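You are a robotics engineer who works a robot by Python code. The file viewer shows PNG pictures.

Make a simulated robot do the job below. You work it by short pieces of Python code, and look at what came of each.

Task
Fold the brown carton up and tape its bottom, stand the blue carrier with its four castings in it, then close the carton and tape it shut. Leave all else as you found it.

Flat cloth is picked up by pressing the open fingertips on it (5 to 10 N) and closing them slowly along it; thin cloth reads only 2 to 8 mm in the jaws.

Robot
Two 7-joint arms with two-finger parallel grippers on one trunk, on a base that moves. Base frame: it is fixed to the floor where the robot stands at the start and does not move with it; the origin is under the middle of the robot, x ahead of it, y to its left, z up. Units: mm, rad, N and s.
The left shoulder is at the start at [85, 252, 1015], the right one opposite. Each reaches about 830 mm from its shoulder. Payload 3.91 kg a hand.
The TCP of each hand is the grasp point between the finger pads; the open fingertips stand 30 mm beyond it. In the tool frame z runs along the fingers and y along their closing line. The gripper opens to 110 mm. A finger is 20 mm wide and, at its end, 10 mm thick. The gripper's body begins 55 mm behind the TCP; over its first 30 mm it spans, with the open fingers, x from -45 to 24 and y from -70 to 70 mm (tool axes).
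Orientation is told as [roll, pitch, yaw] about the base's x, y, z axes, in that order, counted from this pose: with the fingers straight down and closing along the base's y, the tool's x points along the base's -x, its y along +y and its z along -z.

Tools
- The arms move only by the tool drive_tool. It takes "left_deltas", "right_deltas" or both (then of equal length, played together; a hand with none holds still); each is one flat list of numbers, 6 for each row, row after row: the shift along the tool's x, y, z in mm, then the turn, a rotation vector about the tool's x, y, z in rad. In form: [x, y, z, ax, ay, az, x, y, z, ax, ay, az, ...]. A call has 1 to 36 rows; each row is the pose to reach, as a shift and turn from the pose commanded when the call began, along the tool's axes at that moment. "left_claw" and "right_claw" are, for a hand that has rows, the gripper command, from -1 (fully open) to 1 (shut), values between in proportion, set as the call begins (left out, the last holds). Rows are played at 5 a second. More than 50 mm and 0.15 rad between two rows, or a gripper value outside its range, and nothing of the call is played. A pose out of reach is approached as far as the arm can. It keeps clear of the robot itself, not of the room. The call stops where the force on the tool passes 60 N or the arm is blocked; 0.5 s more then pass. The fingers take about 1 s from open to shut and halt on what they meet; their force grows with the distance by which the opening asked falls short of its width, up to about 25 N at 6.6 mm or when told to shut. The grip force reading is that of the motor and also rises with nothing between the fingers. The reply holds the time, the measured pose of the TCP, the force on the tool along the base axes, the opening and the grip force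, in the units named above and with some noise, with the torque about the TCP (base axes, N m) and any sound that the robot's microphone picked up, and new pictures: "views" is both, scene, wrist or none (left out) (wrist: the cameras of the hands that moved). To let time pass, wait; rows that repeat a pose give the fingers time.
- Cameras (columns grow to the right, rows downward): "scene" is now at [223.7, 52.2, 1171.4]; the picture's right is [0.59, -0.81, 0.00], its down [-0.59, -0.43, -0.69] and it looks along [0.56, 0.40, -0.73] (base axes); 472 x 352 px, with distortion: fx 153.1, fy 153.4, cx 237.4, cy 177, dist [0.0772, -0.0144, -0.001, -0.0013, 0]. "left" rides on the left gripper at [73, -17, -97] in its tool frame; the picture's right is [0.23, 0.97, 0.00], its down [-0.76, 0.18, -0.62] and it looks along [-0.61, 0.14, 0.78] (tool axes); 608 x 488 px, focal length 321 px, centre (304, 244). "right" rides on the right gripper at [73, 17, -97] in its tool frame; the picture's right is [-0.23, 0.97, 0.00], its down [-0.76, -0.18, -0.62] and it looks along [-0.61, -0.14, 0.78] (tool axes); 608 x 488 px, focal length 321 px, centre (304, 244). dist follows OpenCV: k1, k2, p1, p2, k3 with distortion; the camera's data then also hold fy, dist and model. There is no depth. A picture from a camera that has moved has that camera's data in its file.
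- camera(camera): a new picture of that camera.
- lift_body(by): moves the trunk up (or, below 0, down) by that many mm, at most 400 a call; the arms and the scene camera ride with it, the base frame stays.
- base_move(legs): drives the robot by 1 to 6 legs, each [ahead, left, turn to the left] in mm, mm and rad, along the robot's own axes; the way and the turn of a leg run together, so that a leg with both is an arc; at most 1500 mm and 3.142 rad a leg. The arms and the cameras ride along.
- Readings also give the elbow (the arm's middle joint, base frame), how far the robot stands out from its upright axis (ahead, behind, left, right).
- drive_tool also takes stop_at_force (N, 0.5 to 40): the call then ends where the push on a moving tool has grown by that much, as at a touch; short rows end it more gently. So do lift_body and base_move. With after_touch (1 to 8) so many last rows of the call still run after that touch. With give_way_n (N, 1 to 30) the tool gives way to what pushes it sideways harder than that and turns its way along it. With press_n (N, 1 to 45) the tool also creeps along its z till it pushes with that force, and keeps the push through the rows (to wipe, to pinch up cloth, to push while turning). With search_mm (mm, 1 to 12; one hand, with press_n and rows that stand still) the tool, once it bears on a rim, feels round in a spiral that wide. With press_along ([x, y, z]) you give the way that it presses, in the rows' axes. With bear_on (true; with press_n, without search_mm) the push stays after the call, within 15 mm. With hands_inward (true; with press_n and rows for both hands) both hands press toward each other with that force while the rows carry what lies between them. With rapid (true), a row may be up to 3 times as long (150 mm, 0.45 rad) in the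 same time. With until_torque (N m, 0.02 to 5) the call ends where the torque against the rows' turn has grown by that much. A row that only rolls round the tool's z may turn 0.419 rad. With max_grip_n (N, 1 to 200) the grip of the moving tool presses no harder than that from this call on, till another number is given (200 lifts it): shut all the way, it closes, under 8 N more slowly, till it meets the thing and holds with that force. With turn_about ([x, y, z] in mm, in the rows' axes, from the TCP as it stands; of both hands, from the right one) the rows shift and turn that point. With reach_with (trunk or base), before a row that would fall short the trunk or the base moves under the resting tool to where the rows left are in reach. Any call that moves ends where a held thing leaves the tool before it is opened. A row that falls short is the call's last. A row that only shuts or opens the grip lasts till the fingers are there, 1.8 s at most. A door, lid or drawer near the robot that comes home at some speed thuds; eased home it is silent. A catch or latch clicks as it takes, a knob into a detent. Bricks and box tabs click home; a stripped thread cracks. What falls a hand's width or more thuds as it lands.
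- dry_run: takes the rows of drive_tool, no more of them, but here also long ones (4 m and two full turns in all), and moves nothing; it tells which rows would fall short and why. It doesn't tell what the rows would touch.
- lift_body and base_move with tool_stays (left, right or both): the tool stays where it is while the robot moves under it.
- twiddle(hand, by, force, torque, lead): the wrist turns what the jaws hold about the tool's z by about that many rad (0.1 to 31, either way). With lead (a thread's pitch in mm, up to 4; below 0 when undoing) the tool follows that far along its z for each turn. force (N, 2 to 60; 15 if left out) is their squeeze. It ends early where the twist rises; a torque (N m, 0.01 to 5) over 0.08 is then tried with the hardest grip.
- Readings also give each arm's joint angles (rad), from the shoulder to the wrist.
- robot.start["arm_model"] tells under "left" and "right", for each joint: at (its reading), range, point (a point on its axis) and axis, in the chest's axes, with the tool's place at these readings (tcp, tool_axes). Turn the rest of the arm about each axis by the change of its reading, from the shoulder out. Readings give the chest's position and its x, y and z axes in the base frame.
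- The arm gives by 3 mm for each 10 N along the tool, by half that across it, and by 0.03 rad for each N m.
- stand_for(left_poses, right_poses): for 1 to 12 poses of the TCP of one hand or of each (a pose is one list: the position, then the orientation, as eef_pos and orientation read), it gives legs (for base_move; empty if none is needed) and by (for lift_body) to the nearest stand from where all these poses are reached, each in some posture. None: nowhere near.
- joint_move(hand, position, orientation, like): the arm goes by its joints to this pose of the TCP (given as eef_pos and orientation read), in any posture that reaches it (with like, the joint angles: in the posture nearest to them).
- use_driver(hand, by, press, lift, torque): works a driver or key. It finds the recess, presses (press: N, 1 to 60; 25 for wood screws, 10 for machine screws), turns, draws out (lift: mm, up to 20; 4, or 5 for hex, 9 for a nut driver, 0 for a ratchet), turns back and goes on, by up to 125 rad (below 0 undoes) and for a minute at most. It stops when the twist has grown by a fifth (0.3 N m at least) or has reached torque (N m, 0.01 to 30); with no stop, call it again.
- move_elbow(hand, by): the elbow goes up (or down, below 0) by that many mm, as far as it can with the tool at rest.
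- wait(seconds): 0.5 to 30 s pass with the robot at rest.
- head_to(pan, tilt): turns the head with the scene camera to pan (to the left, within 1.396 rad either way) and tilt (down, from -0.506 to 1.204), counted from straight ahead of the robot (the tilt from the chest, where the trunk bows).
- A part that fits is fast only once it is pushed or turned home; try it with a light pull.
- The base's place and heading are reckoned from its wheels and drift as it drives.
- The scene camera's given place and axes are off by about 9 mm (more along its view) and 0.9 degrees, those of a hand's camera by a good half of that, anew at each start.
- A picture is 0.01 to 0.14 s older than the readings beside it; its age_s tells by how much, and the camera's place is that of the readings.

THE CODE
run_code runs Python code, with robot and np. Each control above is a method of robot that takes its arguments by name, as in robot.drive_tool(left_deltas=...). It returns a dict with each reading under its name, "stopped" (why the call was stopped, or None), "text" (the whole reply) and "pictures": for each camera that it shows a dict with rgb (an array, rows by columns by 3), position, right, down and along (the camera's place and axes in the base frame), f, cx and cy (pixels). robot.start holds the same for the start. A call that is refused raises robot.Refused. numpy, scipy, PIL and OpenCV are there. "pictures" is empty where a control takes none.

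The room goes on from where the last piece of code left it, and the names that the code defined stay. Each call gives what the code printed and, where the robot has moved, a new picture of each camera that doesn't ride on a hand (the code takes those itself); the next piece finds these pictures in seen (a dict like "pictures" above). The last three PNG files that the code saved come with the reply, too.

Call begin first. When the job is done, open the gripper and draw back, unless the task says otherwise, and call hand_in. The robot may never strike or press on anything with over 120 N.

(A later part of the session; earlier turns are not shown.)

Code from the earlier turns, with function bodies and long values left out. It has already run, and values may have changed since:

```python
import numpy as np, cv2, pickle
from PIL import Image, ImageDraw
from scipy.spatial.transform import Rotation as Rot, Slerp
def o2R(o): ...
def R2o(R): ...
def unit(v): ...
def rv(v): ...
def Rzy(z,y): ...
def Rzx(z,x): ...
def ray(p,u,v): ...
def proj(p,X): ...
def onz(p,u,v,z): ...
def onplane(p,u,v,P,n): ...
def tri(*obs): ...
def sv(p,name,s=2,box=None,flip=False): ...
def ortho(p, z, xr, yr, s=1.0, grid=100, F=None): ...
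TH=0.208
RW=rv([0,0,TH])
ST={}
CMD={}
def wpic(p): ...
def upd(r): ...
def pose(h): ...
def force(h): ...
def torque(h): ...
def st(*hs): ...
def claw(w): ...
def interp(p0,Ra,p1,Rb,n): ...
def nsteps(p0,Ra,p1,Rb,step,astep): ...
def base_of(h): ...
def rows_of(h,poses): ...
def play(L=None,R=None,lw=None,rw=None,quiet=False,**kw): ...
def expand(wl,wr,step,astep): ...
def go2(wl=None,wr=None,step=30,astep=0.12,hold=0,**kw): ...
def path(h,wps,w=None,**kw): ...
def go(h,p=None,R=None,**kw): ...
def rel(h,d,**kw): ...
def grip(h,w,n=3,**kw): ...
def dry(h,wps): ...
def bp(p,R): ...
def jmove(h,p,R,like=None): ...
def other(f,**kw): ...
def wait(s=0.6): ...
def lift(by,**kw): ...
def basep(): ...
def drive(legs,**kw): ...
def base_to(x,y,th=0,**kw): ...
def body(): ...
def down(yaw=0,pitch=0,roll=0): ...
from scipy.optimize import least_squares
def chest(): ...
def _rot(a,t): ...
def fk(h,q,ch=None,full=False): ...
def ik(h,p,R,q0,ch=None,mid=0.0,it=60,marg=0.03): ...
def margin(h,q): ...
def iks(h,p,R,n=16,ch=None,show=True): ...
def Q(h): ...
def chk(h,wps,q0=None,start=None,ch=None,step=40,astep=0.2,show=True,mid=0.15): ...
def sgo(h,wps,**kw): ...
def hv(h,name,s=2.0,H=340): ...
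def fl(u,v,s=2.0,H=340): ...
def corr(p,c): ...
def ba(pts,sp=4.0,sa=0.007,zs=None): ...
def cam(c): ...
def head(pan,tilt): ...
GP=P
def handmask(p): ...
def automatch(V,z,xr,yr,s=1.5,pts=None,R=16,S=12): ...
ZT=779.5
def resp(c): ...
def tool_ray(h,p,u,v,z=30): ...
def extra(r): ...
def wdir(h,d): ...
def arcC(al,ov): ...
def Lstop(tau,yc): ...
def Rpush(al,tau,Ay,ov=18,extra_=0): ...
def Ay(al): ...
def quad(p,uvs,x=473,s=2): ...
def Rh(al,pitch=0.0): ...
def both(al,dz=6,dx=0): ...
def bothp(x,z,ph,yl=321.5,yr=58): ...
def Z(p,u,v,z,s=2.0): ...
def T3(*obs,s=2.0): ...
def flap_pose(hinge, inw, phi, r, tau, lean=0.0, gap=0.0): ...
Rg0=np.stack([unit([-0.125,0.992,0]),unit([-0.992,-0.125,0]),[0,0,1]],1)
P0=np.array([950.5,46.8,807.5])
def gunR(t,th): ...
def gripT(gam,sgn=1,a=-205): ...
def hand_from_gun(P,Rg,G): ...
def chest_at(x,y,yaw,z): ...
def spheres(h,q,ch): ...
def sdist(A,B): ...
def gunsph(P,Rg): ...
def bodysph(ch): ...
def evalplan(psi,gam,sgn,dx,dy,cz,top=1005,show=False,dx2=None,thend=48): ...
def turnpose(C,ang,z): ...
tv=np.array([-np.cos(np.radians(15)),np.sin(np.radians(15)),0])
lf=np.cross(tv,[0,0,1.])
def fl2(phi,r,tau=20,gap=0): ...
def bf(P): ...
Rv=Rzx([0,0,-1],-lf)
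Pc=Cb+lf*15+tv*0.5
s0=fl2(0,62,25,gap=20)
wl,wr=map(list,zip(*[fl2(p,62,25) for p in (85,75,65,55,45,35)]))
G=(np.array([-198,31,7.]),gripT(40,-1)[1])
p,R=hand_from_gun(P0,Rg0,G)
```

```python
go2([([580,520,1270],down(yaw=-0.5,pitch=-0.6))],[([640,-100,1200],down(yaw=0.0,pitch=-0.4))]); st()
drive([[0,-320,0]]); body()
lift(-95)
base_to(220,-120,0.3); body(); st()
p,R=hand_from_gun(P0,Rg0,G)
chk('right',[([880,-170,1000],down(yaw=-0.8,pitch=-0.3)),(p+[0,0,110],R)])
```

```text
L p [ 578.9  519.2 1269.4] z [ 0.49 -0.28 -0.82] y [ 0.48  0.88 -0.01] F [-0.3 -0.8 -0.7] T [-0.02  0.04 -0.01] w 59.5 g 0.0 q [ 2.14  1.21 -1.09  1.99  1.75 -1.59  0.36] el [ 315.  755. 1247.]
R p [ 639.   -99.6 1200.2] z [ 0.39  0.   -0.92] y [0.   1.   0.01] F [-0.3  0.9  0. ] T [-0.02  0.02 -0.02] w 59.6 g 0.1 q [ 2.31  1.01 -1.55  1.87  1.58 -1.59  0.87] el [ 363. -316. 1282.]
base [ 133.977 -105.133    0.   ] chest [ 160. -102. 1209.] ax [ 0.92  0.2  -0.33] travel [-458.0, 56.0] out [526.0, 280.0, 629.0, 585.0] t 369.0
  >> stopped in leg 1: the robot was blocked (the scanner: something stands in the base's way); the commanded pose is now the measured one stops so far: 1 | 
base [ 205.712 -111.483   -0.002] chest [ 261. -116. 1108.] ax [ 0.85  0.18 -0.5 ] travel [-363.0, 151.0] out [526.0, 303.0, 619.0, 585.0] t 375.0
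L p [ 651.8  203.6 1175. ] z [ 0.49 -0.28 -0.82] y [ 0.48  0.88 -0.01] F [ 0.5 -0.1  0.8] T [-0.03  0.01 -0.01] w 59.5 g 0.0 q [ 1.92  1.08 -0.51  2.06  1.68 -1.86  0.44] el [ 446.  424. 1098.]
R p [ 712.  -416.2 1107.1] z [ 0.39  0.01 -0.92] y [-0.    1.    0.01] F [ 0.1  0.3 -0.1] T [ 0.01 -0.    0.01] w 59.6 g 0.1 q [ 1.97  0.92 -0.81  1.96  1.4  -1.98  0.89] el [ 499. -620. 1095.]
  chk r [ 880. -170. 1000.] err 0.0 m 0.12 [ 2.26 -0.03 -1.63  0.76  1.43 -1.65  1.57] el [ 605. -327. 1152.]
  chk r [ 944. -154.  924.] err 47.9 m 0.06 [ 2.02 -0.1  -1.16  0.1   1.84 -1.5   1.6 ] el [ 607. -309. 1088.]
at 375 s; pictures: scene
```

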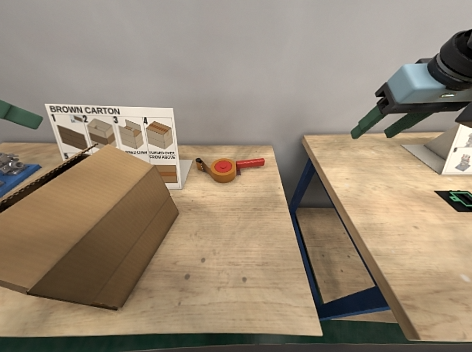

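```python
for bx,by,yaw,cz in [(190,-130,0.45,1100),(180,-150,0.55,1100),(170,-170,0.65,1100),(180,-150,0.55,1050)]:
    c2=chest_at(bx,by,yaw,cz); print(bx,by,yaw,cz)
    q,e=ik('right',p,R,[1.9,0.3,-1.2,0.7,1.6,-1.0,1.5],c2,mid=0.3); q2,e2=ik('right',p+[0,0,100],R,q,c2,mid=0.3)
    print('  ',q.round(2),round(e),fk('right',q,c2,True)[2][3].round(0),q2.round(2),round(e2))
rel('left',[0,60,70])
base_to(180,-150,0.55); body(); st()
```

```text
190 -130 0.45 1100
   [ 1.64  0.69 -0.99  0.81  1.81 -1.32  1.82] 0 [ 675. -391.  986.] [ 1.8   0.76 -1.02  0.93  1.83 -1.42  1.98] 0
180 -150 0.55 1100
   [ 1.59  0.82 -0.96  0.89  1.84 -1.28  1.85] 0 [ 681. -404.  986.] [ 1.75  0.89 -0.99  1.    1.85 -1.4   2.01] 0
170 -170 0.65 1100
   [ 1.53  0.94 -0.93  0.95  1.87 -1.25  1.88] 0 [ 686. -414.  989.] [ 1.69  1.01 -0.94  1.05  1.87 -1.38  2.03] 0
180 -150 0.55 1050
   [ 1.71  0.9  -0.99  1.03  1.86 -1.31  1.96] 0 [ 689. -422.  957.] [ 1.91  0.93 -1.04  1.07  1.89 -1.44  2.09] 0
  >> None stops so far: 1
  >> None stops so far: 1
base [ 182.393 -150.304    0.57 ] chest [ 226. -123. 1109.] ax [ 0.62  0.61 -0.5 ] travel [-364.0, 150.0] out [526.0, 303.0, 624.0, 585.0] t 378.9
L p [ 349.7  404.3 1244.2] z [ 0.57  0.03 -0.82] y [-0.07  1.   -0.01] F [0.4 0.3 0.2] T [-0.01  0.   -0.02] w 59.5 g 0.0 q [ 2.28  1.16 -0.75  1.79  1.78 -1.91  0.25] el [  69.  427. 1149.]
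R p [ 768.7 -133.2 1105.9] z [ 0.33  0.22 -0.92] y [-0.54  0.84  0.01] F [ 0.1 -0.  -0.7] T [-0.02 -0.04 -0.03] w 59.6 g 0.2 q [ 1.96  0.92 -0.81  1.96  1.4  -1.98  0.89] el [ 699. -421. 1092.]
at 379 s; pictures: scene
```

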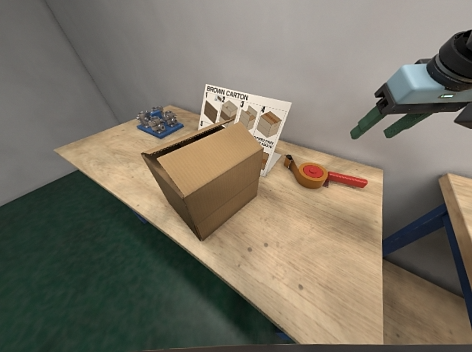

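```python
_ex2=extra
def extra(r): return ' | '.join(s for s in _ex2(r).split(' | ') if 'stops so far' not in s)
head(-0.45,0.8)
sgo('right',[([900,-110,1000],down(yaw=0.25,pitch=0.05))],w=110); wait(0.5)
G8=hv('right','a.png',2)
sgo('right',[([930,-150,960],down(yaw=-1.3,pitch=0.0))]); wait(0.5); st('right')
G9=hv('right','b.png',2)
```

```text
R p [ 930.9 -150.9  961. ] z [ 0.    0.01 -1.  ] y [0.96 0.27 0.  ] F [-0.2  0.1 -0.5] T [ 0.    0.   -0.01] w 109.9 g 0.1 q [ 1.99  0.75 -1.2   1.07  1.36 -1.8   2.15] el [ 709. -362. 1086.]
at 386 s; pictures: scene, a.png, b.png
```

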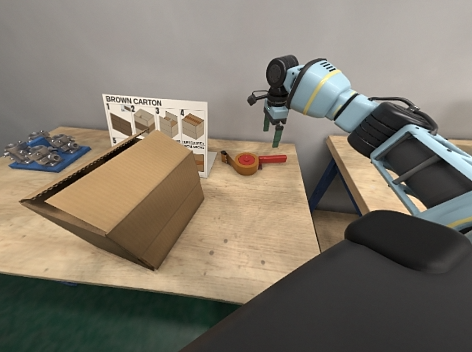

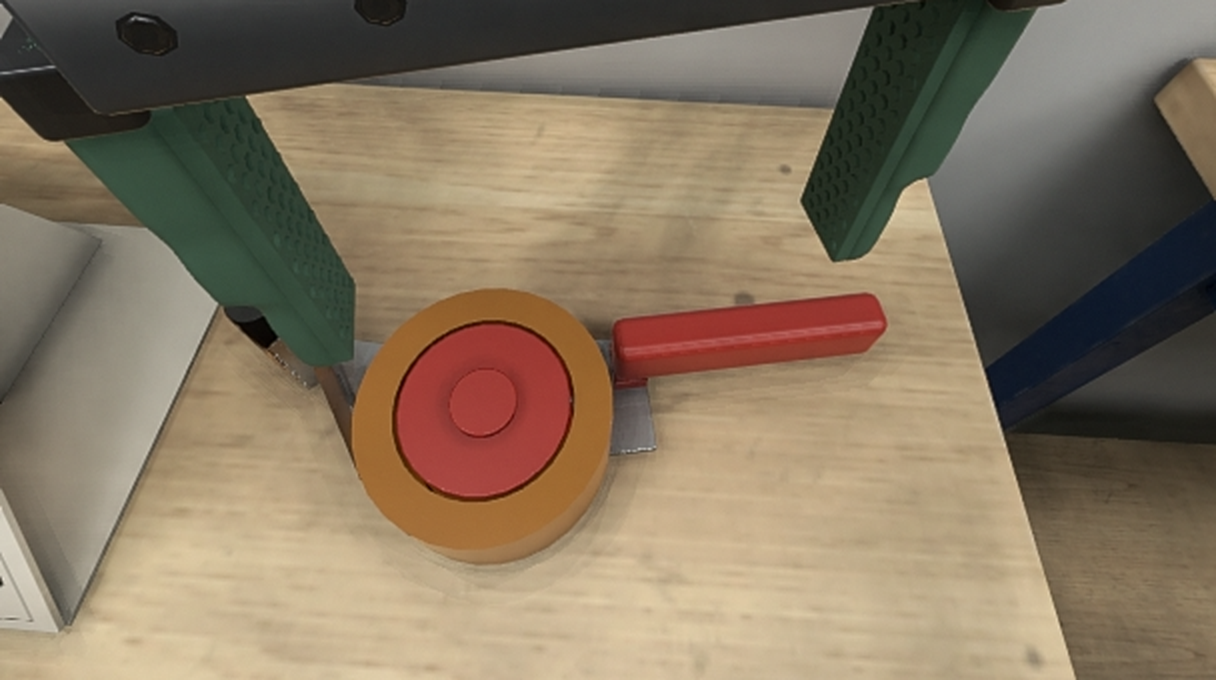

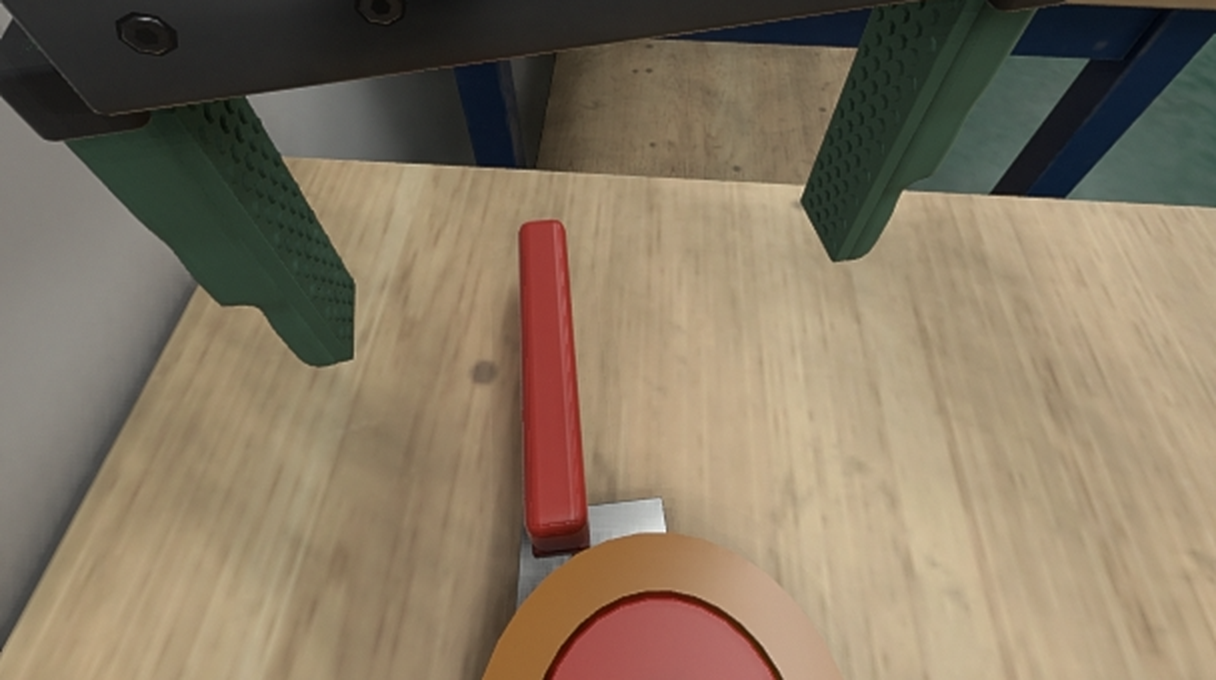

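```python
lib9=r'''
OFF=np.zeros(3)
def wpic(p):
    q=dict(p)
    for k in ['right','down','along']: q[k]=RW.T@np.array(p[k],float)
    q['position']=RW.T@np.array(p['position'],float)+OFF
    return q
def pose(h): return RW.T@np.array(ST[h+'_eef_pos'],float)+OFF, RW.T@o2R(ST[h+'_orientation'])
def bp(p,R): return [float(x) for x in RW@(np.array(p,float)-OFF)],[float(x) for x in R2o(RW@R)]
def chest(): return RW.T@np.array(ST['chest position'],float)+OFF, RW.T@np.array(ST['chest axes'],float).T
def basep():
    x,y,t=ST['robot x, y, heading']; p=RW.T@np.array([x,y,0.])+OFF; return np.array([p[0],p[1],t-TH])
def body(): print('base',basep().round(3),'chest',chest()[0].round(0),'travel',ST['trunk travel left (down, up)'],'t',ST['clock'])
def st(*hs):
    for h in hs or ('left','right'):
        p,R=pose(h)
        print(h[0].upper(),'p',p.round(1),'z',R[:,2].round(2),'y',R[:,1].round(2),'F',force(h).round(1),'T',torque(h).round(2),'w',ST[h+'_width'],'g',ST[h+'_grasp_force'],'q',np.round(ST[h+'_joint angles'],2),'el',(RW.T@np.array(ST[h+'_elbow'])+OFF).round(0))
def fit2(A,B):
    A=np.array(A)[:,:2];B=np.array(B)[:,:2]; a=A-A.mean(0); b=B-B.mean(0)
    th=np.arctan2((a[:,0]*b[:,1]-a[:,1]*b[:,0]).sum(),(a*b).sum()); R=rv([0,0,th]); t=np.r_[B.mean(0),0]-R@np.r_[A.mean(0),0]
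    print('drift rot',round(th,4),'shift',(B.mean(0)-A.mean(0)).round(1),'res',np.linalg.norm(A@R[:2,:2].T+t[:2]-B,axis=1).round(1)); return th,t
def reframe(th,t):
    global RW,OFF,TH
    R=rv([0,0,th]); OFF=R@OFF+t; TH=TH-th; RW=rv([0,0,TH]); CMD.clear()
'''
open('lib9.py','w').write(lib9); exec(lib9)
A=[Z(G8,482,402,836.5),Z(G8,655,449,782.4),Z(G9,662,499,782.4),Z(G8,785,169,ZT),Z(G8,219,305,780)]
B=[GP['hub'],GP['pc'],GP['pc'],GP['k3'],GP['cf']]
print(A); th,t=fit2(A,B)
M=lambda X:(rv([0,0,th])@X+t).round(1)
print('handle',M(Z(G9,542,221,825)),M(Z(G9,556,532,825)),M(Z(G9,520,300,822)),M(Z(G9,571,300,822)), 'knot',M(Z(G9,484,372,ZT)),M(Z(G8,743,298,ZT)))
print(T3((G8,872,296),(G9,524,223)),T3((G8,884,327),(G9,561,222)))
```

```text
[array([907.8, -64.4, 836.5]), array([ 905.3, -139.9,  782.4]), array([ 904.9, -138.8,  782.4]), array([1080.3, -224.8,  779.5]), array([971.8,  96. , 780. ])]
drift rot -0.1061 shift [ 8.3 -2. ] res [13.8  7.3  8.  13.3 17.6]
handle [ 954.1 -244.4  825. ] [ 948.8 -118.1  825. ] [ 963.3 -206.7  822. ] [ 942.  -205.4  822. ] knot [ 983.8 -194.   779.5] [ 986.2 -194.9  779.5]
(array([ 969.9, -242.2,  823.3]), [0.1, 0.1]) (array([ 953.4, -243.9,  823.6]), [0.6, 0.6])
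at 386 s; pictures: none, as the robot has not moved
```

```python
th,t=fit2(A[:4],B[:4]); M=lambda X:(rv([0,0,th])@X+t).round(1)
h1=M(Z(G9,542,221,824)); h0=M(Z(G9,556,530,824)); print(h0,h1,unit(h0-h1),M(Z(G9,520,300,821)),M(Z(G9,571,300,821)))
reframe(th,t)
av=unit((h0-h1)*[1,1,0]); Rg0=np.stack([av,np.cross([0,0,1.],av),[0,0,1]],1); P0=np.array([950.5,46.8,807.5])
print('handle in gun frame',Rg0.T@(h0-P0),Rg0.T@(h1-P0),'hub',Rg0.T@(GP['hub']-P0),'blade',Rg0.T@(GP['bt']-P0))
bh=(Rg0.T@(h0-P0))[1]
G=(np.array([-198,bh,7.]),gripT(40,-1)[1])
p,R=hand_from_gun(P0,Rg0,G)
sgo('right',[(p-R[:,2]*40+[0,0,60],R),(p-R[:,2]*40+[0,0,15],R)],w=55); wait(0.5); st('right')
G10=hv('right','a.png',2)
```

```text
drift rot 0.0004 shift [-1.  -2.4] res [0.8 0.3 0.9 0.2]
[ 942.  -120.6  824. ] [ 960.7 -245.5  824. ] [-0.148  0.989  0.   ] [ 965.9 -206.7  821. ] [ 944.5 -207.9  821. ]
handle in gun frame [-164.296   33.193   16.5  ] [-290.588   33.193   16.5  ] hub [-105.103   60.307   28.996] blade [-11.671  25.214  25.239]
R p [ 951.3 -179.7  860.2] z [-0.09  0.63 -0.77] y [0.99 0.14 0.  ] F [ 0.1 -0.3 -0.3] T [0.   0.02 0.01] w 54.6 g 0.1 q [ 1.6   0.89 -0.9   0.92  1.83 -1.37  1.86] el [ 686. -420. 1010.]
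at 388 s; pictures: scene, a.png
```

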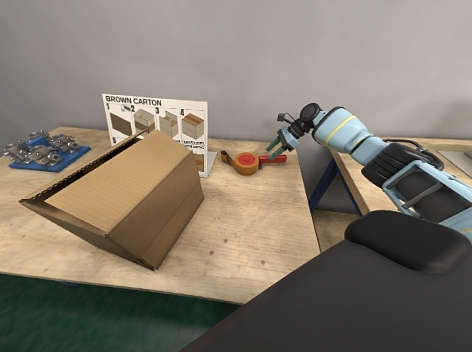

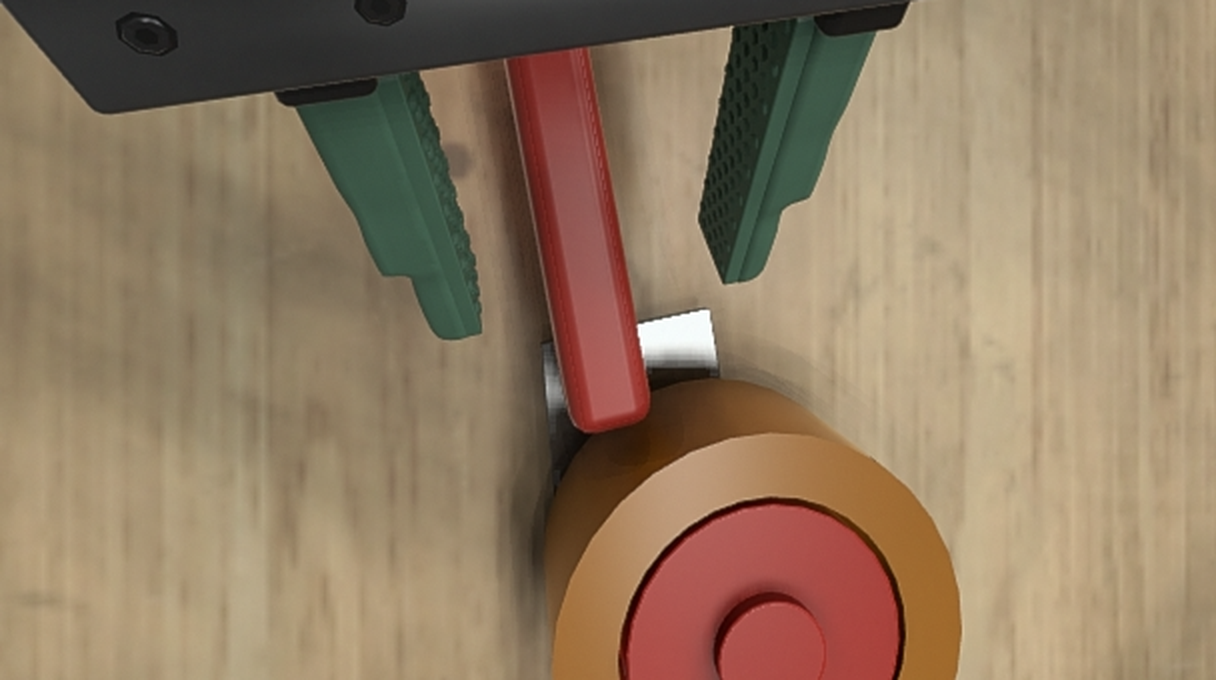

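```python
r=path('right',[(p-R[:,2]*25,R),(p,R)],step=5,stop_at_force=4,hold=1); st('right')
if not r['stopped'] or np.linalg.norm(pose('right')[0]-p)<5:
    grip('right',0,n=5); st('right'); Gp0=pose('right')
    G11=hv('right','a.png',1.5)
    rel('right',[0,0,40],step=6); wait(1.0); st('right')
    G12=hv('right','b.png',1.5)
```

```text
R p [ 947.4 -153.3  814.4] z [-0.1   0.64 -0.76] y [0.99 0.15 0.  ] F [ 0.1 -0.4  0.1] T [-0.02  0.    0.01] w 54.6 g 0.0 q [ 1.55  0.81 -0.9   0.85  1.81 -1.31  1.8 ] el [ 684. -400.  989.]
R p [ 947.6 -153.3  814.6] z [-0.1   0.64 -0.76] y [0.99 0.15 0.  ] F [1.1 0.8 0.5] T [-0.02  0.02 -0.02] w 22.0 g 24.8 q [ 1.55  0.81 -0.9   0.85  1.81 -1.31  1.8 ] el [ 684. -400.  989.]
R p [ 946.1 -155.   852.3] z [-0.1   0.64 -0.76] y [ 0.99  0.15 -0.  ] F [-0.4  0.8 -4.7] T [-0.3  -0.1   0.02] w 21.8 g 24.9 q [ 1.59  0.85 -0.89  0.92  1.8  -1.35  1.88] el [ 688. -408. 1004.]
at 395 s; pictures: scene, a.png, b.png
```

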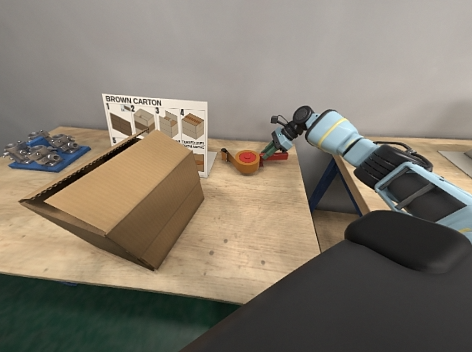

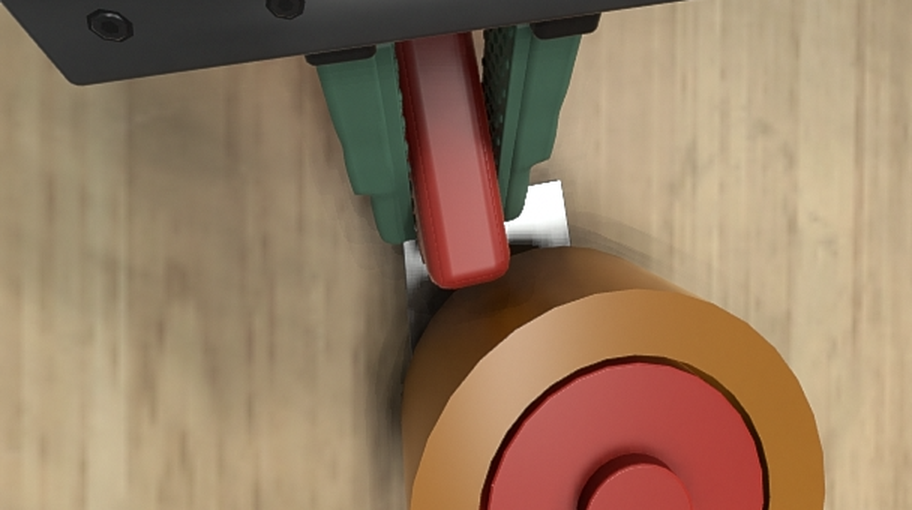

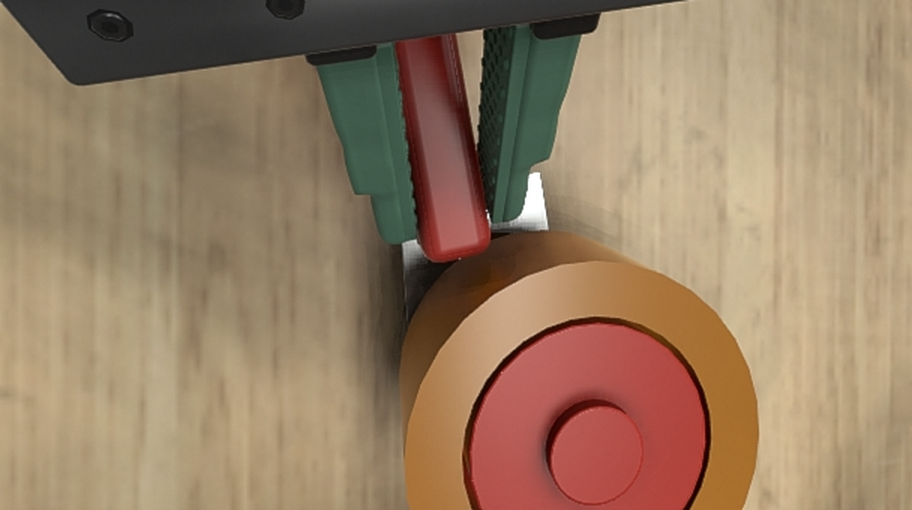

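```python
rel('right',[0,0,15],step=4); wait(1.0); st('right')
G13=hv('right','a.png',1.5)
rel('right',[0,0,15],step=4); wait(1.0); st('right')
G14=hv('right','b.png',1.5)
sv(cam('scene'),'c.png',6,box=(200,100,340,190))
```

```text
R p [ 946.9 -154.3  868.8] z [-0.1   0.64 -0.76] y [ 0.99  0.15 -0.  ] F [ 0.5  0.3 -3.4] T [-0.3  -0.14 -0.02] w 21.8 g 24.9 q [ 1.61  0.86 -0.88  0.94  1.79 -1.37  1.91] el [ 687. -409. 1010.]
R p [ 946.8 -154.7  883.6] z [-0.1   0.64 -0.76] y [ 0.99  0.15 -0.  ] F [ 0.4  0.  -3.9] T [-0.32 -0.17 -0.02] w 21.8 g 25.0 q [ 1.63  0.86 -0.88  0.96  1.79 -1.4   1.93] el [ 690. -412. 1016.]
at 400 s; pictures: scene, a.png, b.png, c.png
```

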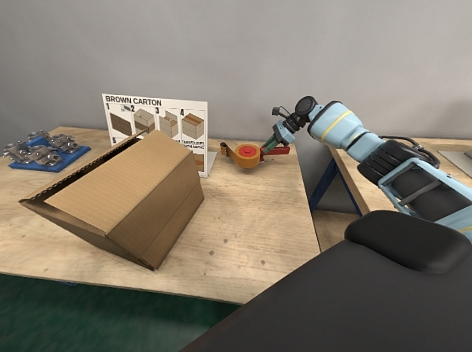

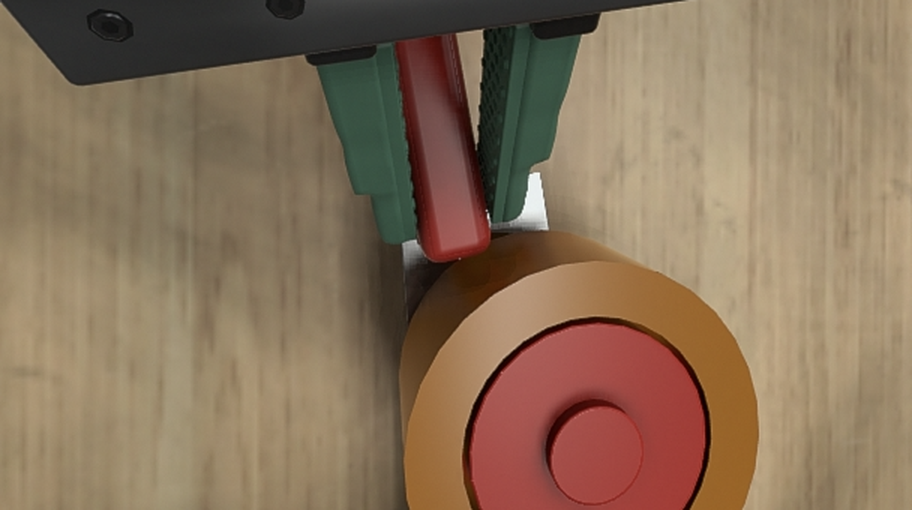

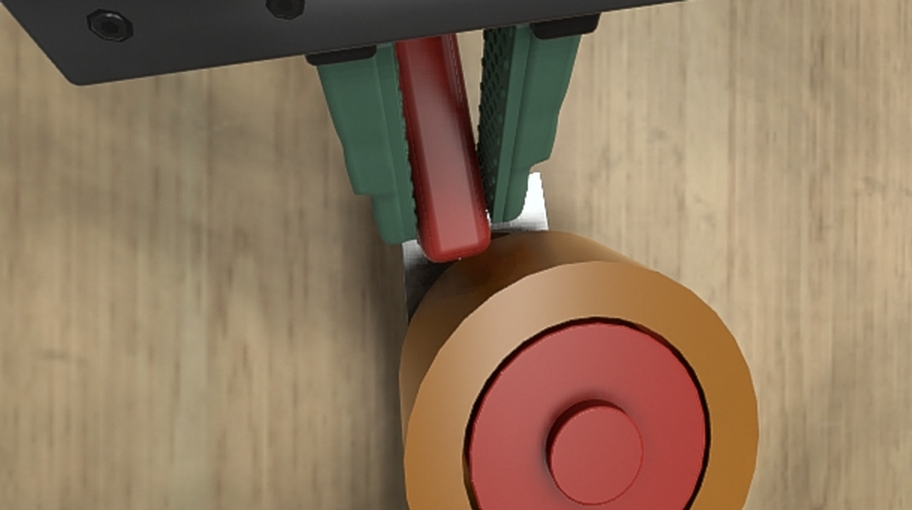

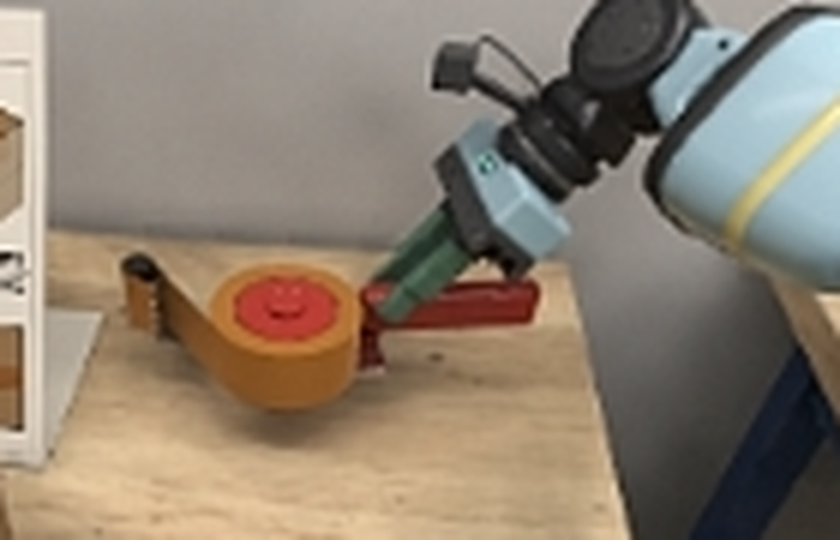

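```python
pc_g=Rg0.T@(onz(G11,*fl(560,181,1.5),782.4)-P0); print(pc_g,Rg0.T@(GP['pc']-P0))
pc2_g=Rg0.T@(onz(G11,*fl(404,243,1.5),782.4)-P0)
hub_g=Rg0.T@(GP['hub']-P0)
def redpts(p):
    g=p['rgb'].astype(float); m=((g[...,0]>1.9*g[...,1])&(g[...,2]>0.75*g[...,1])&(g[...,0]>70)).astype('u1'); m[135:]=0
    m=cv2.morphologyEx(m,cv2.MORPH_CLOSE,np.ones((3,3),'u1'))
    cs,_=cv2.findContours(m,cv2.RETR_EXTERNAL,cv2.CHAIN_APPROX_NONE); c=max(cs,key=cv2.contourArea)[:,0,:].astype(float)
    return c[c[:,1]>2]
c0=redpts(G11); X=np.array([Rg0.T@(onz(G11,u,v,831.5)-P0) for u,v in c0])
s=least_squares(lambda x:np.linalg.norm(X[:,:2]-x[:2],axis=1)-x[2],[-105,60,37],loss='soft_l1'); print('hub circle',s.x,s.fun.std()); HC=s.x
def gun_in_hand(pic,hp,pcuv,x0=(0,0,0),show=True):
    c=redpts(pic); Ph,Rh_=hp
    def gp(x):
        Rr=rv([0,x[0],0]); Gp=G0[0]+[x[1],0,x[2]]; Gr=Rr@G0[1]
        Rg=Rh_@Gr.T; return Ph-Rg@Gp,Rg,(Gp,Gr)
    def res(x):
        P,Rg,_=gp(x); X=np.array([Rg.T@(onplane(pic,u,v,P+Rg[:,2]*24,Rg[:,2])-P) for u,v in c[::6]])
        r=np.linalg.norm(X[:,:2]-HC[:2],axis=1)-HC[2]
        return np.r_[r,(proj(pic,P+Rg@pc_g)[0]-pcuv)*2]
    s=least_squares(res,x0,loss='soft_l1',x_scale=[0.01,1,1]); 
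    if show: print(s.x,s.fun.std())
    return gp(s.x)
G0=(Rg0.T@(Gp0[0]-P0),Rg0.T@Gp0[1]); print(G0)
P,Rg,Gn=gun_in_hand(G14,pose('right'),fl(539,173,1.5)); print(P,Rg,Gn)
```

```text
[-179.391   75.334  -25.1  ] [-179.867   73.689  -25.073]
hub circle [-103.461   63.566   35.809] 10.347906788090341
(array([-197.452,   32.527,    7.1  ]), array([[ 0.764,  0.005,  0.645],
       [ 0.004, -1.   ,  0.003],
       [ 0.645,  0.001, -0.764]]))
[ 0.01   0.381 25.718] 0.6347227387012645
[949.257  45.347 852.545] [[-0.15  -0.989  0.004]
 [ 0.989 -0.15  -0.009]
 [ 0.009  0.002  1.   ]] (array([-197.071,   32.527,   32.818]), array([[ 0.771,  0.005,  0.637],
       [ 0.004, -1.   ,  0.003],
       [ 0.637,  0.001, -0.771]]))
at 400 s; pictures: none, as the robot has not moved
```

```python
def draw_gun(pic,P,Rg,s=1.5,H=340,flip=True):
    im=cv2.resize(pic['rgb'],None,fx=s,fy=s,interpolation=cv2.INTER_CUBIC)
    def poly(X,col,closed=True):
        uv=proj(pic,np.array(X)@Rg.T+P); cv2.polylines(im,[np.round((uv+0.5)*s*8-4).astype('i4')],closed,col,1,cv2.LINE_AA,3)
    an=np.linspace(0,2*np.pi,60)
    circ=lambda c,r,n:np.stack([c[0]+r*np.cos(an),c[1]+r*np.sin(an),an*0+n],1)
    poly(circ(hub_g,36.7,24),(0,255,255)); poly(circ(hub_g,14,29),(0,255,255)); poly(circ(hub_g,53,24),(0,255,0))
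    poly(circ([0,0],12,25),(0,255,255)); poly(circ([0,0],12,-25),(0,255,255))
    poly([[-163,22,14],[-163,44,14],[-292,44,14],[-292,22,14]],(255,255,0))
    poly([pc_g,pc2_g],(255,0,255),False); poly([[-11.7,25.2,25],[-11.7,25.2,-25]],(255,0,255),False)
    im=im[:int(H*s)]
    return im[::-1,::-1] if flip else im
HC=np.array([hub_g[0],hub_g[1],36.7])
P,Rg,Gn=gun_in_hand(G14,pose('right'),fl(539,173,1.5)); print(Gn[0])
Image.fromarray(np.vstack([draw_gun(G11,P0,Rg0),draw_gun(G14,P,Rg)])).save('a.png')
```

```text
[-0.019 -0.392 19.059] 1.2929340406570555
[-197.843   32.527   26.159]
at 400 s; pictures: a.png
```

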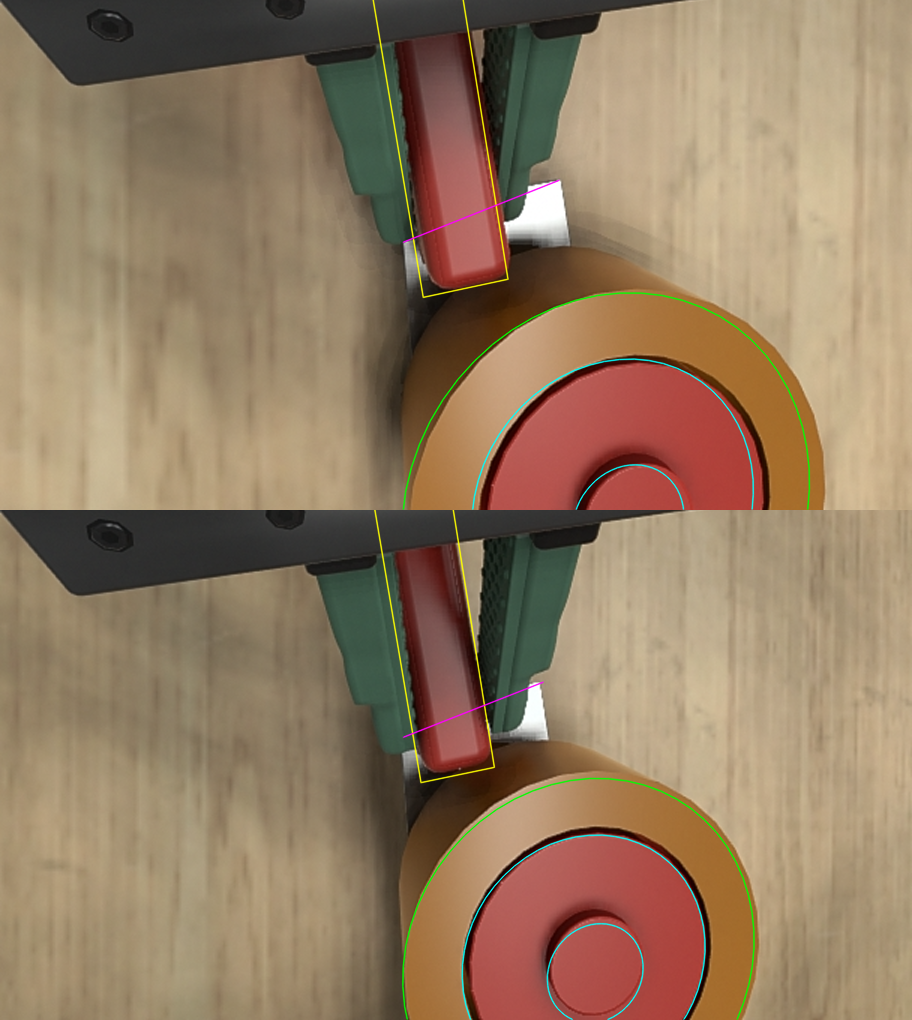

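```python
F0=force('right')
r=go('right',p+[0,0,10],R,step=2,stop_at_force=2.0); wait(0.8); st('right')
G15=hv('right','a.png',1.5)
sv(cam('scene'),'c.png',6,box=(200,100,340,190))
```

```text
off right 11.4 0.007
  >> stopped in row 26 (right hand): the force on the tool changed by as much as was asked; the commanded pose now lies on the row's line, as far along as the tool got 
R p [ 947.7 -154.5  836.7] z [-0.1   0.64 -0.76] y [0.99 0.15 0.  ] F [-0.3  0.7 -3.8] T [-0.1  -0.14  0.02] w 21.8 g 25.4 q [ 1.58  0.83 -0.91  0.88  1.82 -1.33  1.84] el [ 688. -401.  997.]
at 406 s; pictures: scene, a.png, c.png
```

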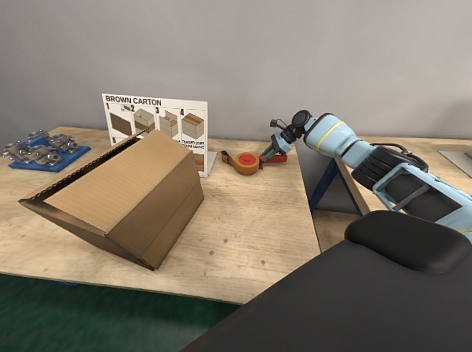

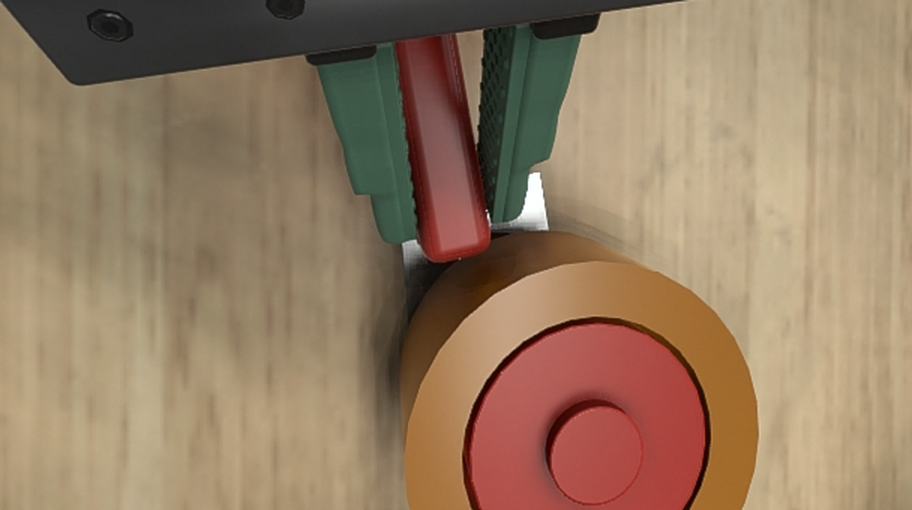

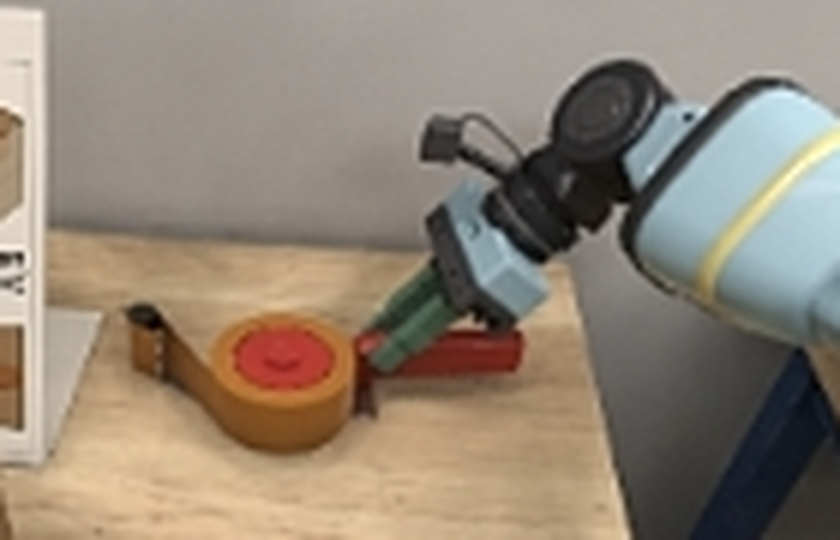

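```python
for i in range(5):
    rel('right',[0,0,-1.5],hold=3,quiet=True); print(pose('right')[0].round(1),force('right').round(1),torque('right').round(2))
    if force('right')[2]>5: break
G16=hv('right','a.png',1.5)
```

```text
[ 947.3 -154.5  836.7] [ 1.4  0.4 -0.1] [-0.11 -0.13 -0.04]
[ 947.6 -154.3  836.4] [2.3 0.9 3.5] [-0.2  -0.09 -0.01]
[ 947.5 -154.4  836.4] [ 2.4 -1.4  7.6] [-0.21 -0.1  -0.04]
at 409 s; pictures: scene, a.png
```

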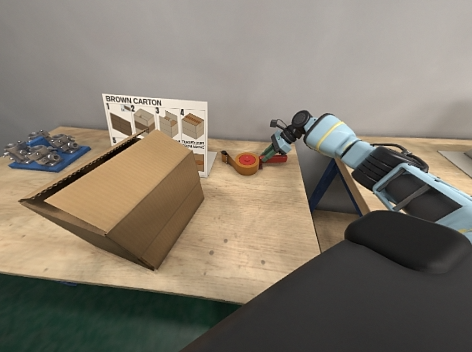

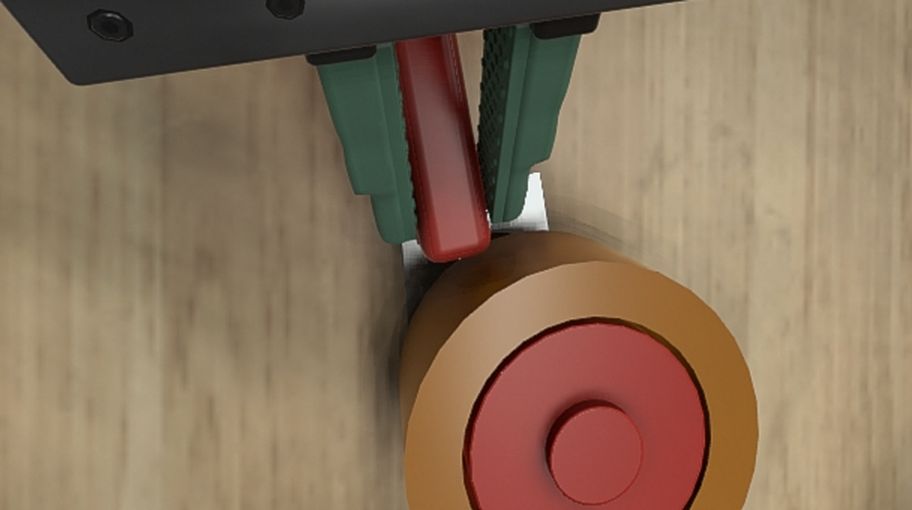

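```python
rel('right',[0,0,3],hold=2); grip('right',55,n=4)
r=go('right',p,R,step=4,stop_at_force=4,hold=1)
grip('right',0,n=6); wait(1.0); st('right'); Gp0=pose('right')
pics=[cam('right')]
for i in range(6):
    rel('right',[0,0,2.5],hold=2,quiet=True); print(pose('right')[0].round(1),force('right').round(1),torque('right').round(2),ST['right_width'])
    pics.append(cam('right'))
Image.fromarray(np.hstack([q['rgb'][:320,130:400][::-1,::-1] for q in pics[::2]])).save('a.png')
```

```text
R p [ 945.8 -152.2  813.8] z [-0.1   0.63 -0.77] y [ 0.99  0.15 -0.  ] F [-0.3 -0.4  0.1] T [-0.    0.03  0.05] w 21.7 g 25.4 q [ 1.55  0.81 -0.91  0.86  1.81 -1.3   1.82] el [ 682. -399.  989.]
[ 945.4 -153.3  815.1] [ 0.1  0.3 -2.6] [-0.17 -0.09  0.02] 21.7
[ 947.2 -153.8  816.1] [-0.  -0.6 -4.2] [-0.31 -0.14  0.01] 21.7
[ 946.7 -153.5  819.5] [-0.8  0.3 -4.3] [-0.31 -0.13 -0.02] 21.7
[ 945.8 -153.4  822.9] [ 0.3  0.4 -3.1] [-0.29 -0.13  0.  ] 21.7
[ 947.  -153.6  824.7] [-1.2  0.2 -3.7] [-0.29 -0.12 -0.01] 21.7
[ 946.8 -152.4  827.9] [ 0.8  0.3 -3.8] [-0.3  -0.14  0.01] 21.7
at 421 s; pictures: scene, a.png
```

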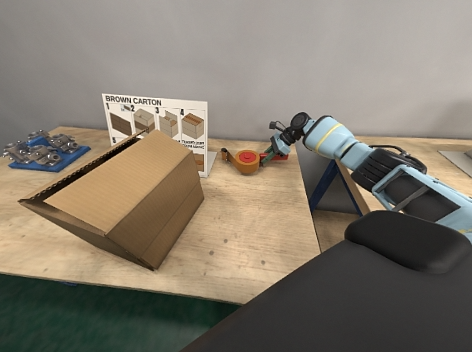

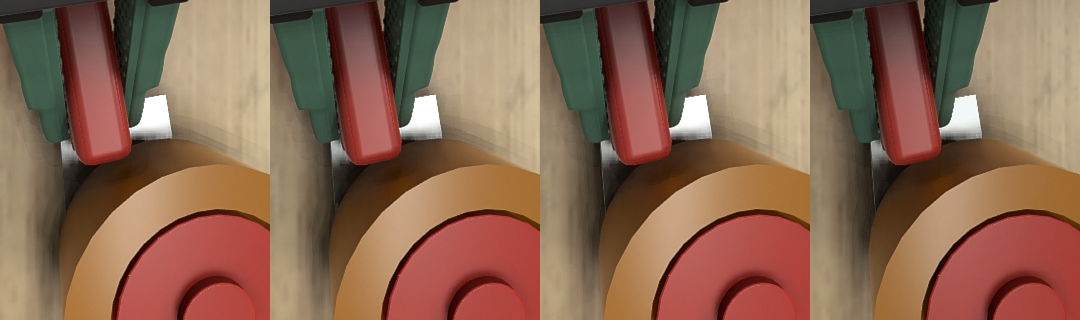

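```python
Gref=cam('right')
rel('right',[0,0,25],step=4); sgo('right',[([900,-190,960],None),([800,-230,1080],None)],step=15); st('right')
G=G0
def gun_now():
    Ph,Rh_=pose('right'); Rg=Rh_@G[1].T; return Ph-Rg@G[0],Rg
Rup=gunR(tv,90)@G[1]; Rn=pose('right')[1]
print(Rot.from_matrix(Rn.T@Rup).as_rotvec())
wp=[([800,-230,1090],Rn@rv([0,0,-1.4])),([780,-200,1120],Rup)]
chk('right',wp)
G17=hv('right','a.png',1)
```

```text
R p [ 800.2 -232.7 1079.3] z [-0.09  0.63 -0.77] y [ 0.99  0.14 -0.  ] F [ 0.1 -0.3 -4.1] T [-0.29 -0.09  0.02] w 21.7 g 25.2 q [ 1.69  1.36 -0.71  1.74  2.05 -1.53  2.44] el [ 626. -550. 1086.]
[-0.249 -0.417 -2.819]
  chk r [ 800. -230. 1090.] err 0.0 m 0.46 [ 1.74  1.35 -0.72  1.73  2.04 -1.55  1.07] el [ 631. -546. 1088.]
  chk r [ 780. -200. 1120.] err 0.0 m 0.48 [ 1.68  1.48 -0.66  2.02  1.9  -1.17 -0.16] el [ 602. -576. 1101.]
at 427 s; pictures: scene, a.png
```

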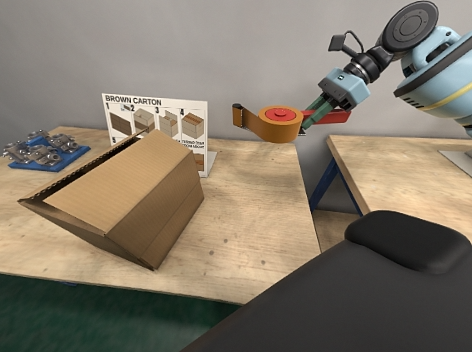

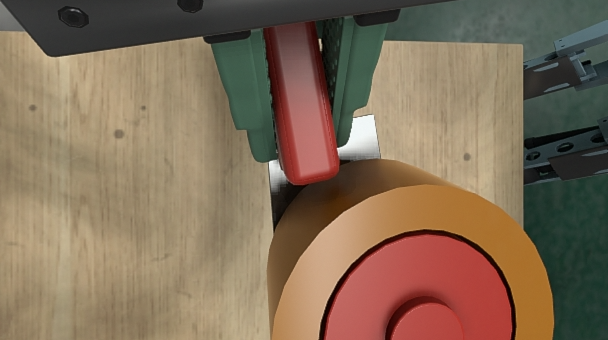

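```python
path('right',wp,step=20,astep=0.1); st('right')
lift(130); body()
drive([[-60,0,0]])
base_to(*basep()[:2],0.0,tool_stays='right'); body(); st()
print(gun_now())
sv(head(0.1,0.7),'a.png',2)
```

```text
R p [ 779.  -201.1 1118.8] z [ 0.21  0.74 -0.64] y [-0.96  0.27 -0.01] F [ 0.5  0.2 -3.9] T [0.04 0.06 0.01] w 21.7 g 25.2 q [ 1.48  1.46 -0.46  2.03  1.87 -1.19 -0.15] el [ 603. -573. 1095.]
base [ 181.405 -152.888    0.57 ] chest [ 182. -155. 1245.] travel [-495.0, 20.0] t 435.5
base [ 133.067 -188.798   -0.009] chest [ 132. -188. 1247.] travel [-495.0, 20.0] t 442.2
L p [ 578.7  186.  1373.7] z [ 0.49 -0.28 -0.82] y [ 0.49  0.87 -0.01] F [ 0.8 -0.4  0.2] T [0.   0.01 0.01] w 59.5 g 0.1 q [ 1.77  0.98 -0.54  1.67  1.57 -2.    0.17] el [ 353.  332. 1269.]
R p [ 729.7 -240.6 1248. ] z [ 0.21  0.73 -0.65] y [-0.96  0.27 -0.  ] F [ 0.3 -0.2 -3.7] T [ 0.03  0.1  -0.03] w 21.7 g 24.6 q [ 1.58  0.29 -0.72  1.22  1.5  -1.46 -0.5 ] el [ 473. -517. 1200.]
(array([ 699.851, -225.34 , 1050.586]), array([[-0.002,  0.962, -0.272],
       [-0.002, -0.272, -0.962],
       [-1.   , -0.002,  0.003]]))
at 444 s; pictures: scene, a.png
```

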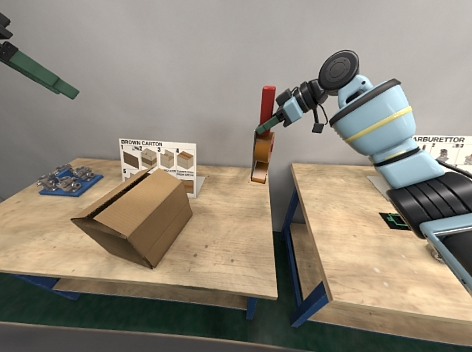

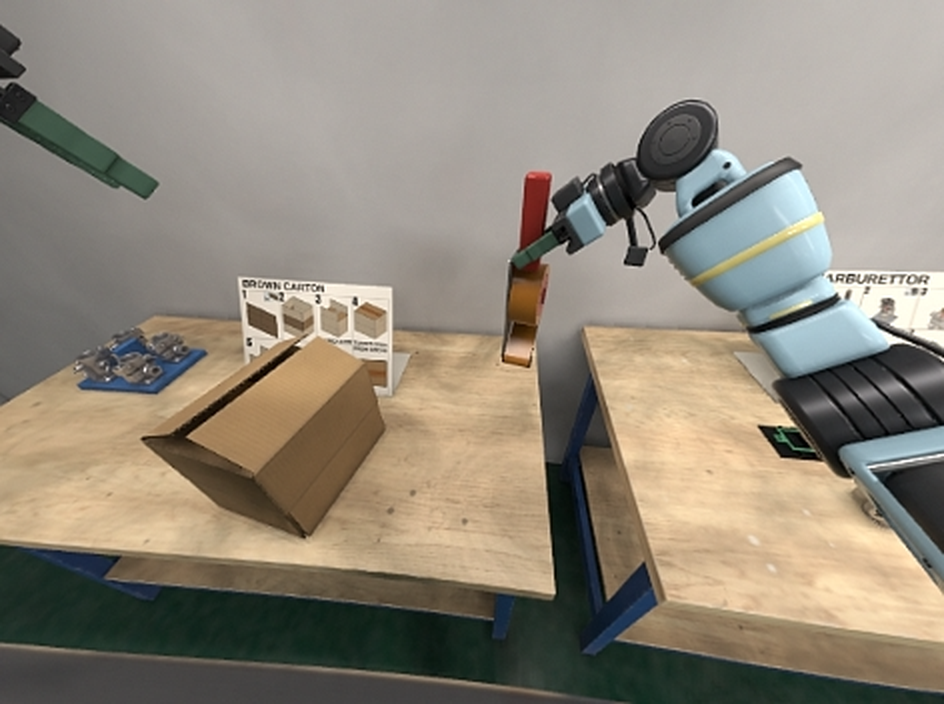

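```python
sgo('right',[([680,-300,1320],None)])
base_to(140,195,0); body(); st()
P,Rg=gun_now(); print(P)
Rl=Rzx(unit([0.3,-0.75,-0.6]),[0,0,-1]); print(Rl)
camp=lambda p,R:p+R@np.array([73,-17,-97])
# look at the roller with it ~20deg toward -x of tool z
def lookpose(h,target,dist,R,off=0.40):
    d=R@unit([-np.sin(off),0.14*(1 if h=='left' else -1)*0.8,np.cos(off)])
    return np.array(target)-d*dist-R@np.array([73,-17 if h=='left' else 17,-97]),R
lp=lookpose('left',P+[0,0,15],230,Rzx(unit([0.3,-0.8,-0.6]),[0,0,-1])); print(lp[0])
chk('left',[lp])
```

```text
base [137.346 198.842   0.008] chest [ 137.  198. 1245.] travel [-495.0, 20.0] t 448.7
L p [ 580.5  574.7 1375. ] z [ 0.49 -0.28 -0.82] y [ 0.48  0.87 -0.01] F [-0.5 -0.7  0.4] T [-0.02  0.01 -0.02] w 59.5 g 0.0 q [ 1.77  0.98 -0.54  1.67  1.57 -2.    0.17] el [ 356.  716. 1266.]
R p [ 686.9   90.3 1318.3] z [ 0.21  0.73 -0.65] y [-0.96  0.27 -0.  ] F [ 0.6  1.2 -3.6] T [0.03 0.04 0.02] w 21.7 g 24.7 q [ 1.65  0.42 -0.63  1.38  1.6  -1.61 -0.38] el [ 466. -174. 1226.]
[ 657.235  105.379 1120.843]
[[-0.221  0.928  0.298]
 [ 0.554  0.371 -0.745]
 [-0.803  0.    -0.596]]
[ 613.33   197.966 1187.985]
  chk l [ 613.  198. 1188.] err 0.0 m 0.18 [ 1.56  0.58 -1.13  1.91  1.44 -0.98  0.07] el [ 445.  610. 1190.]
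at 449 s; pictures: scene
```

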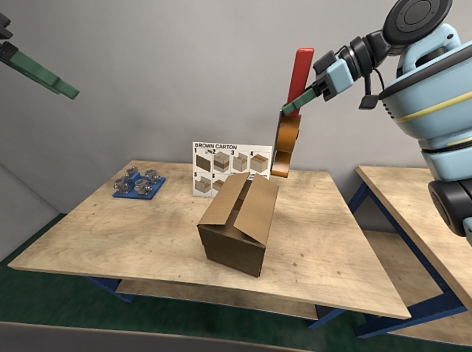

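```python
lp=lookpose('left',P+[0,0,20],250,Rzx(unit([0.3,-0.8,-0.55]),[0,0,-1]))
sgo('left',[([580,400,1280],None),lp],w=110); wait(0.5)
N1=cam('left'); P,Rg=gun_now()
lp=lookpose('left',P+[0,0,20],250,Rzx(unit([0.8,-0.35,-0.5]),[0,0,-1])); print(lp[0])
sgo('left',[lp]); wait(0.5); N2=cam('left'); P2,Rg2=gun_now(); st()
Image.fromarray(draw_gun(N1,P,Rg,2)).save('a.png'); Image.fromarray(draw_gun(N2,P2,Rg2,2)).save('b.png')
```

```text
[ 537.403  145.271 1185.642]
L p [ 537.9  145.4 1188.8] z [ 0.79 -0.35 -0.5 ] y [ 0.4   0.92 -0.  ] F [0.2 0.5 1.2] T [0.   0.01 0.  ] w 110.0 g 0.0 q [ 1.45  0.16 -1.16  2.24  0.41 -1.82  1.16] el [ 476.  472. 1148.]
R p [ 687.8   88.5 1320.3] z [ 0.21  0.73 -0.65] y [-0.96  0.27 -0.  ] F [-0.1 -0.2 -4.4] T [ 0.02  0.05 -0.01] w 21.7 g 25.5 q [ 1.65  0.42 -0.63  1.38  1.6  -1.61 -0.38] el [ 466. -174. 1226.]
at 455 s; pictures: scene, a.png, b.png
```

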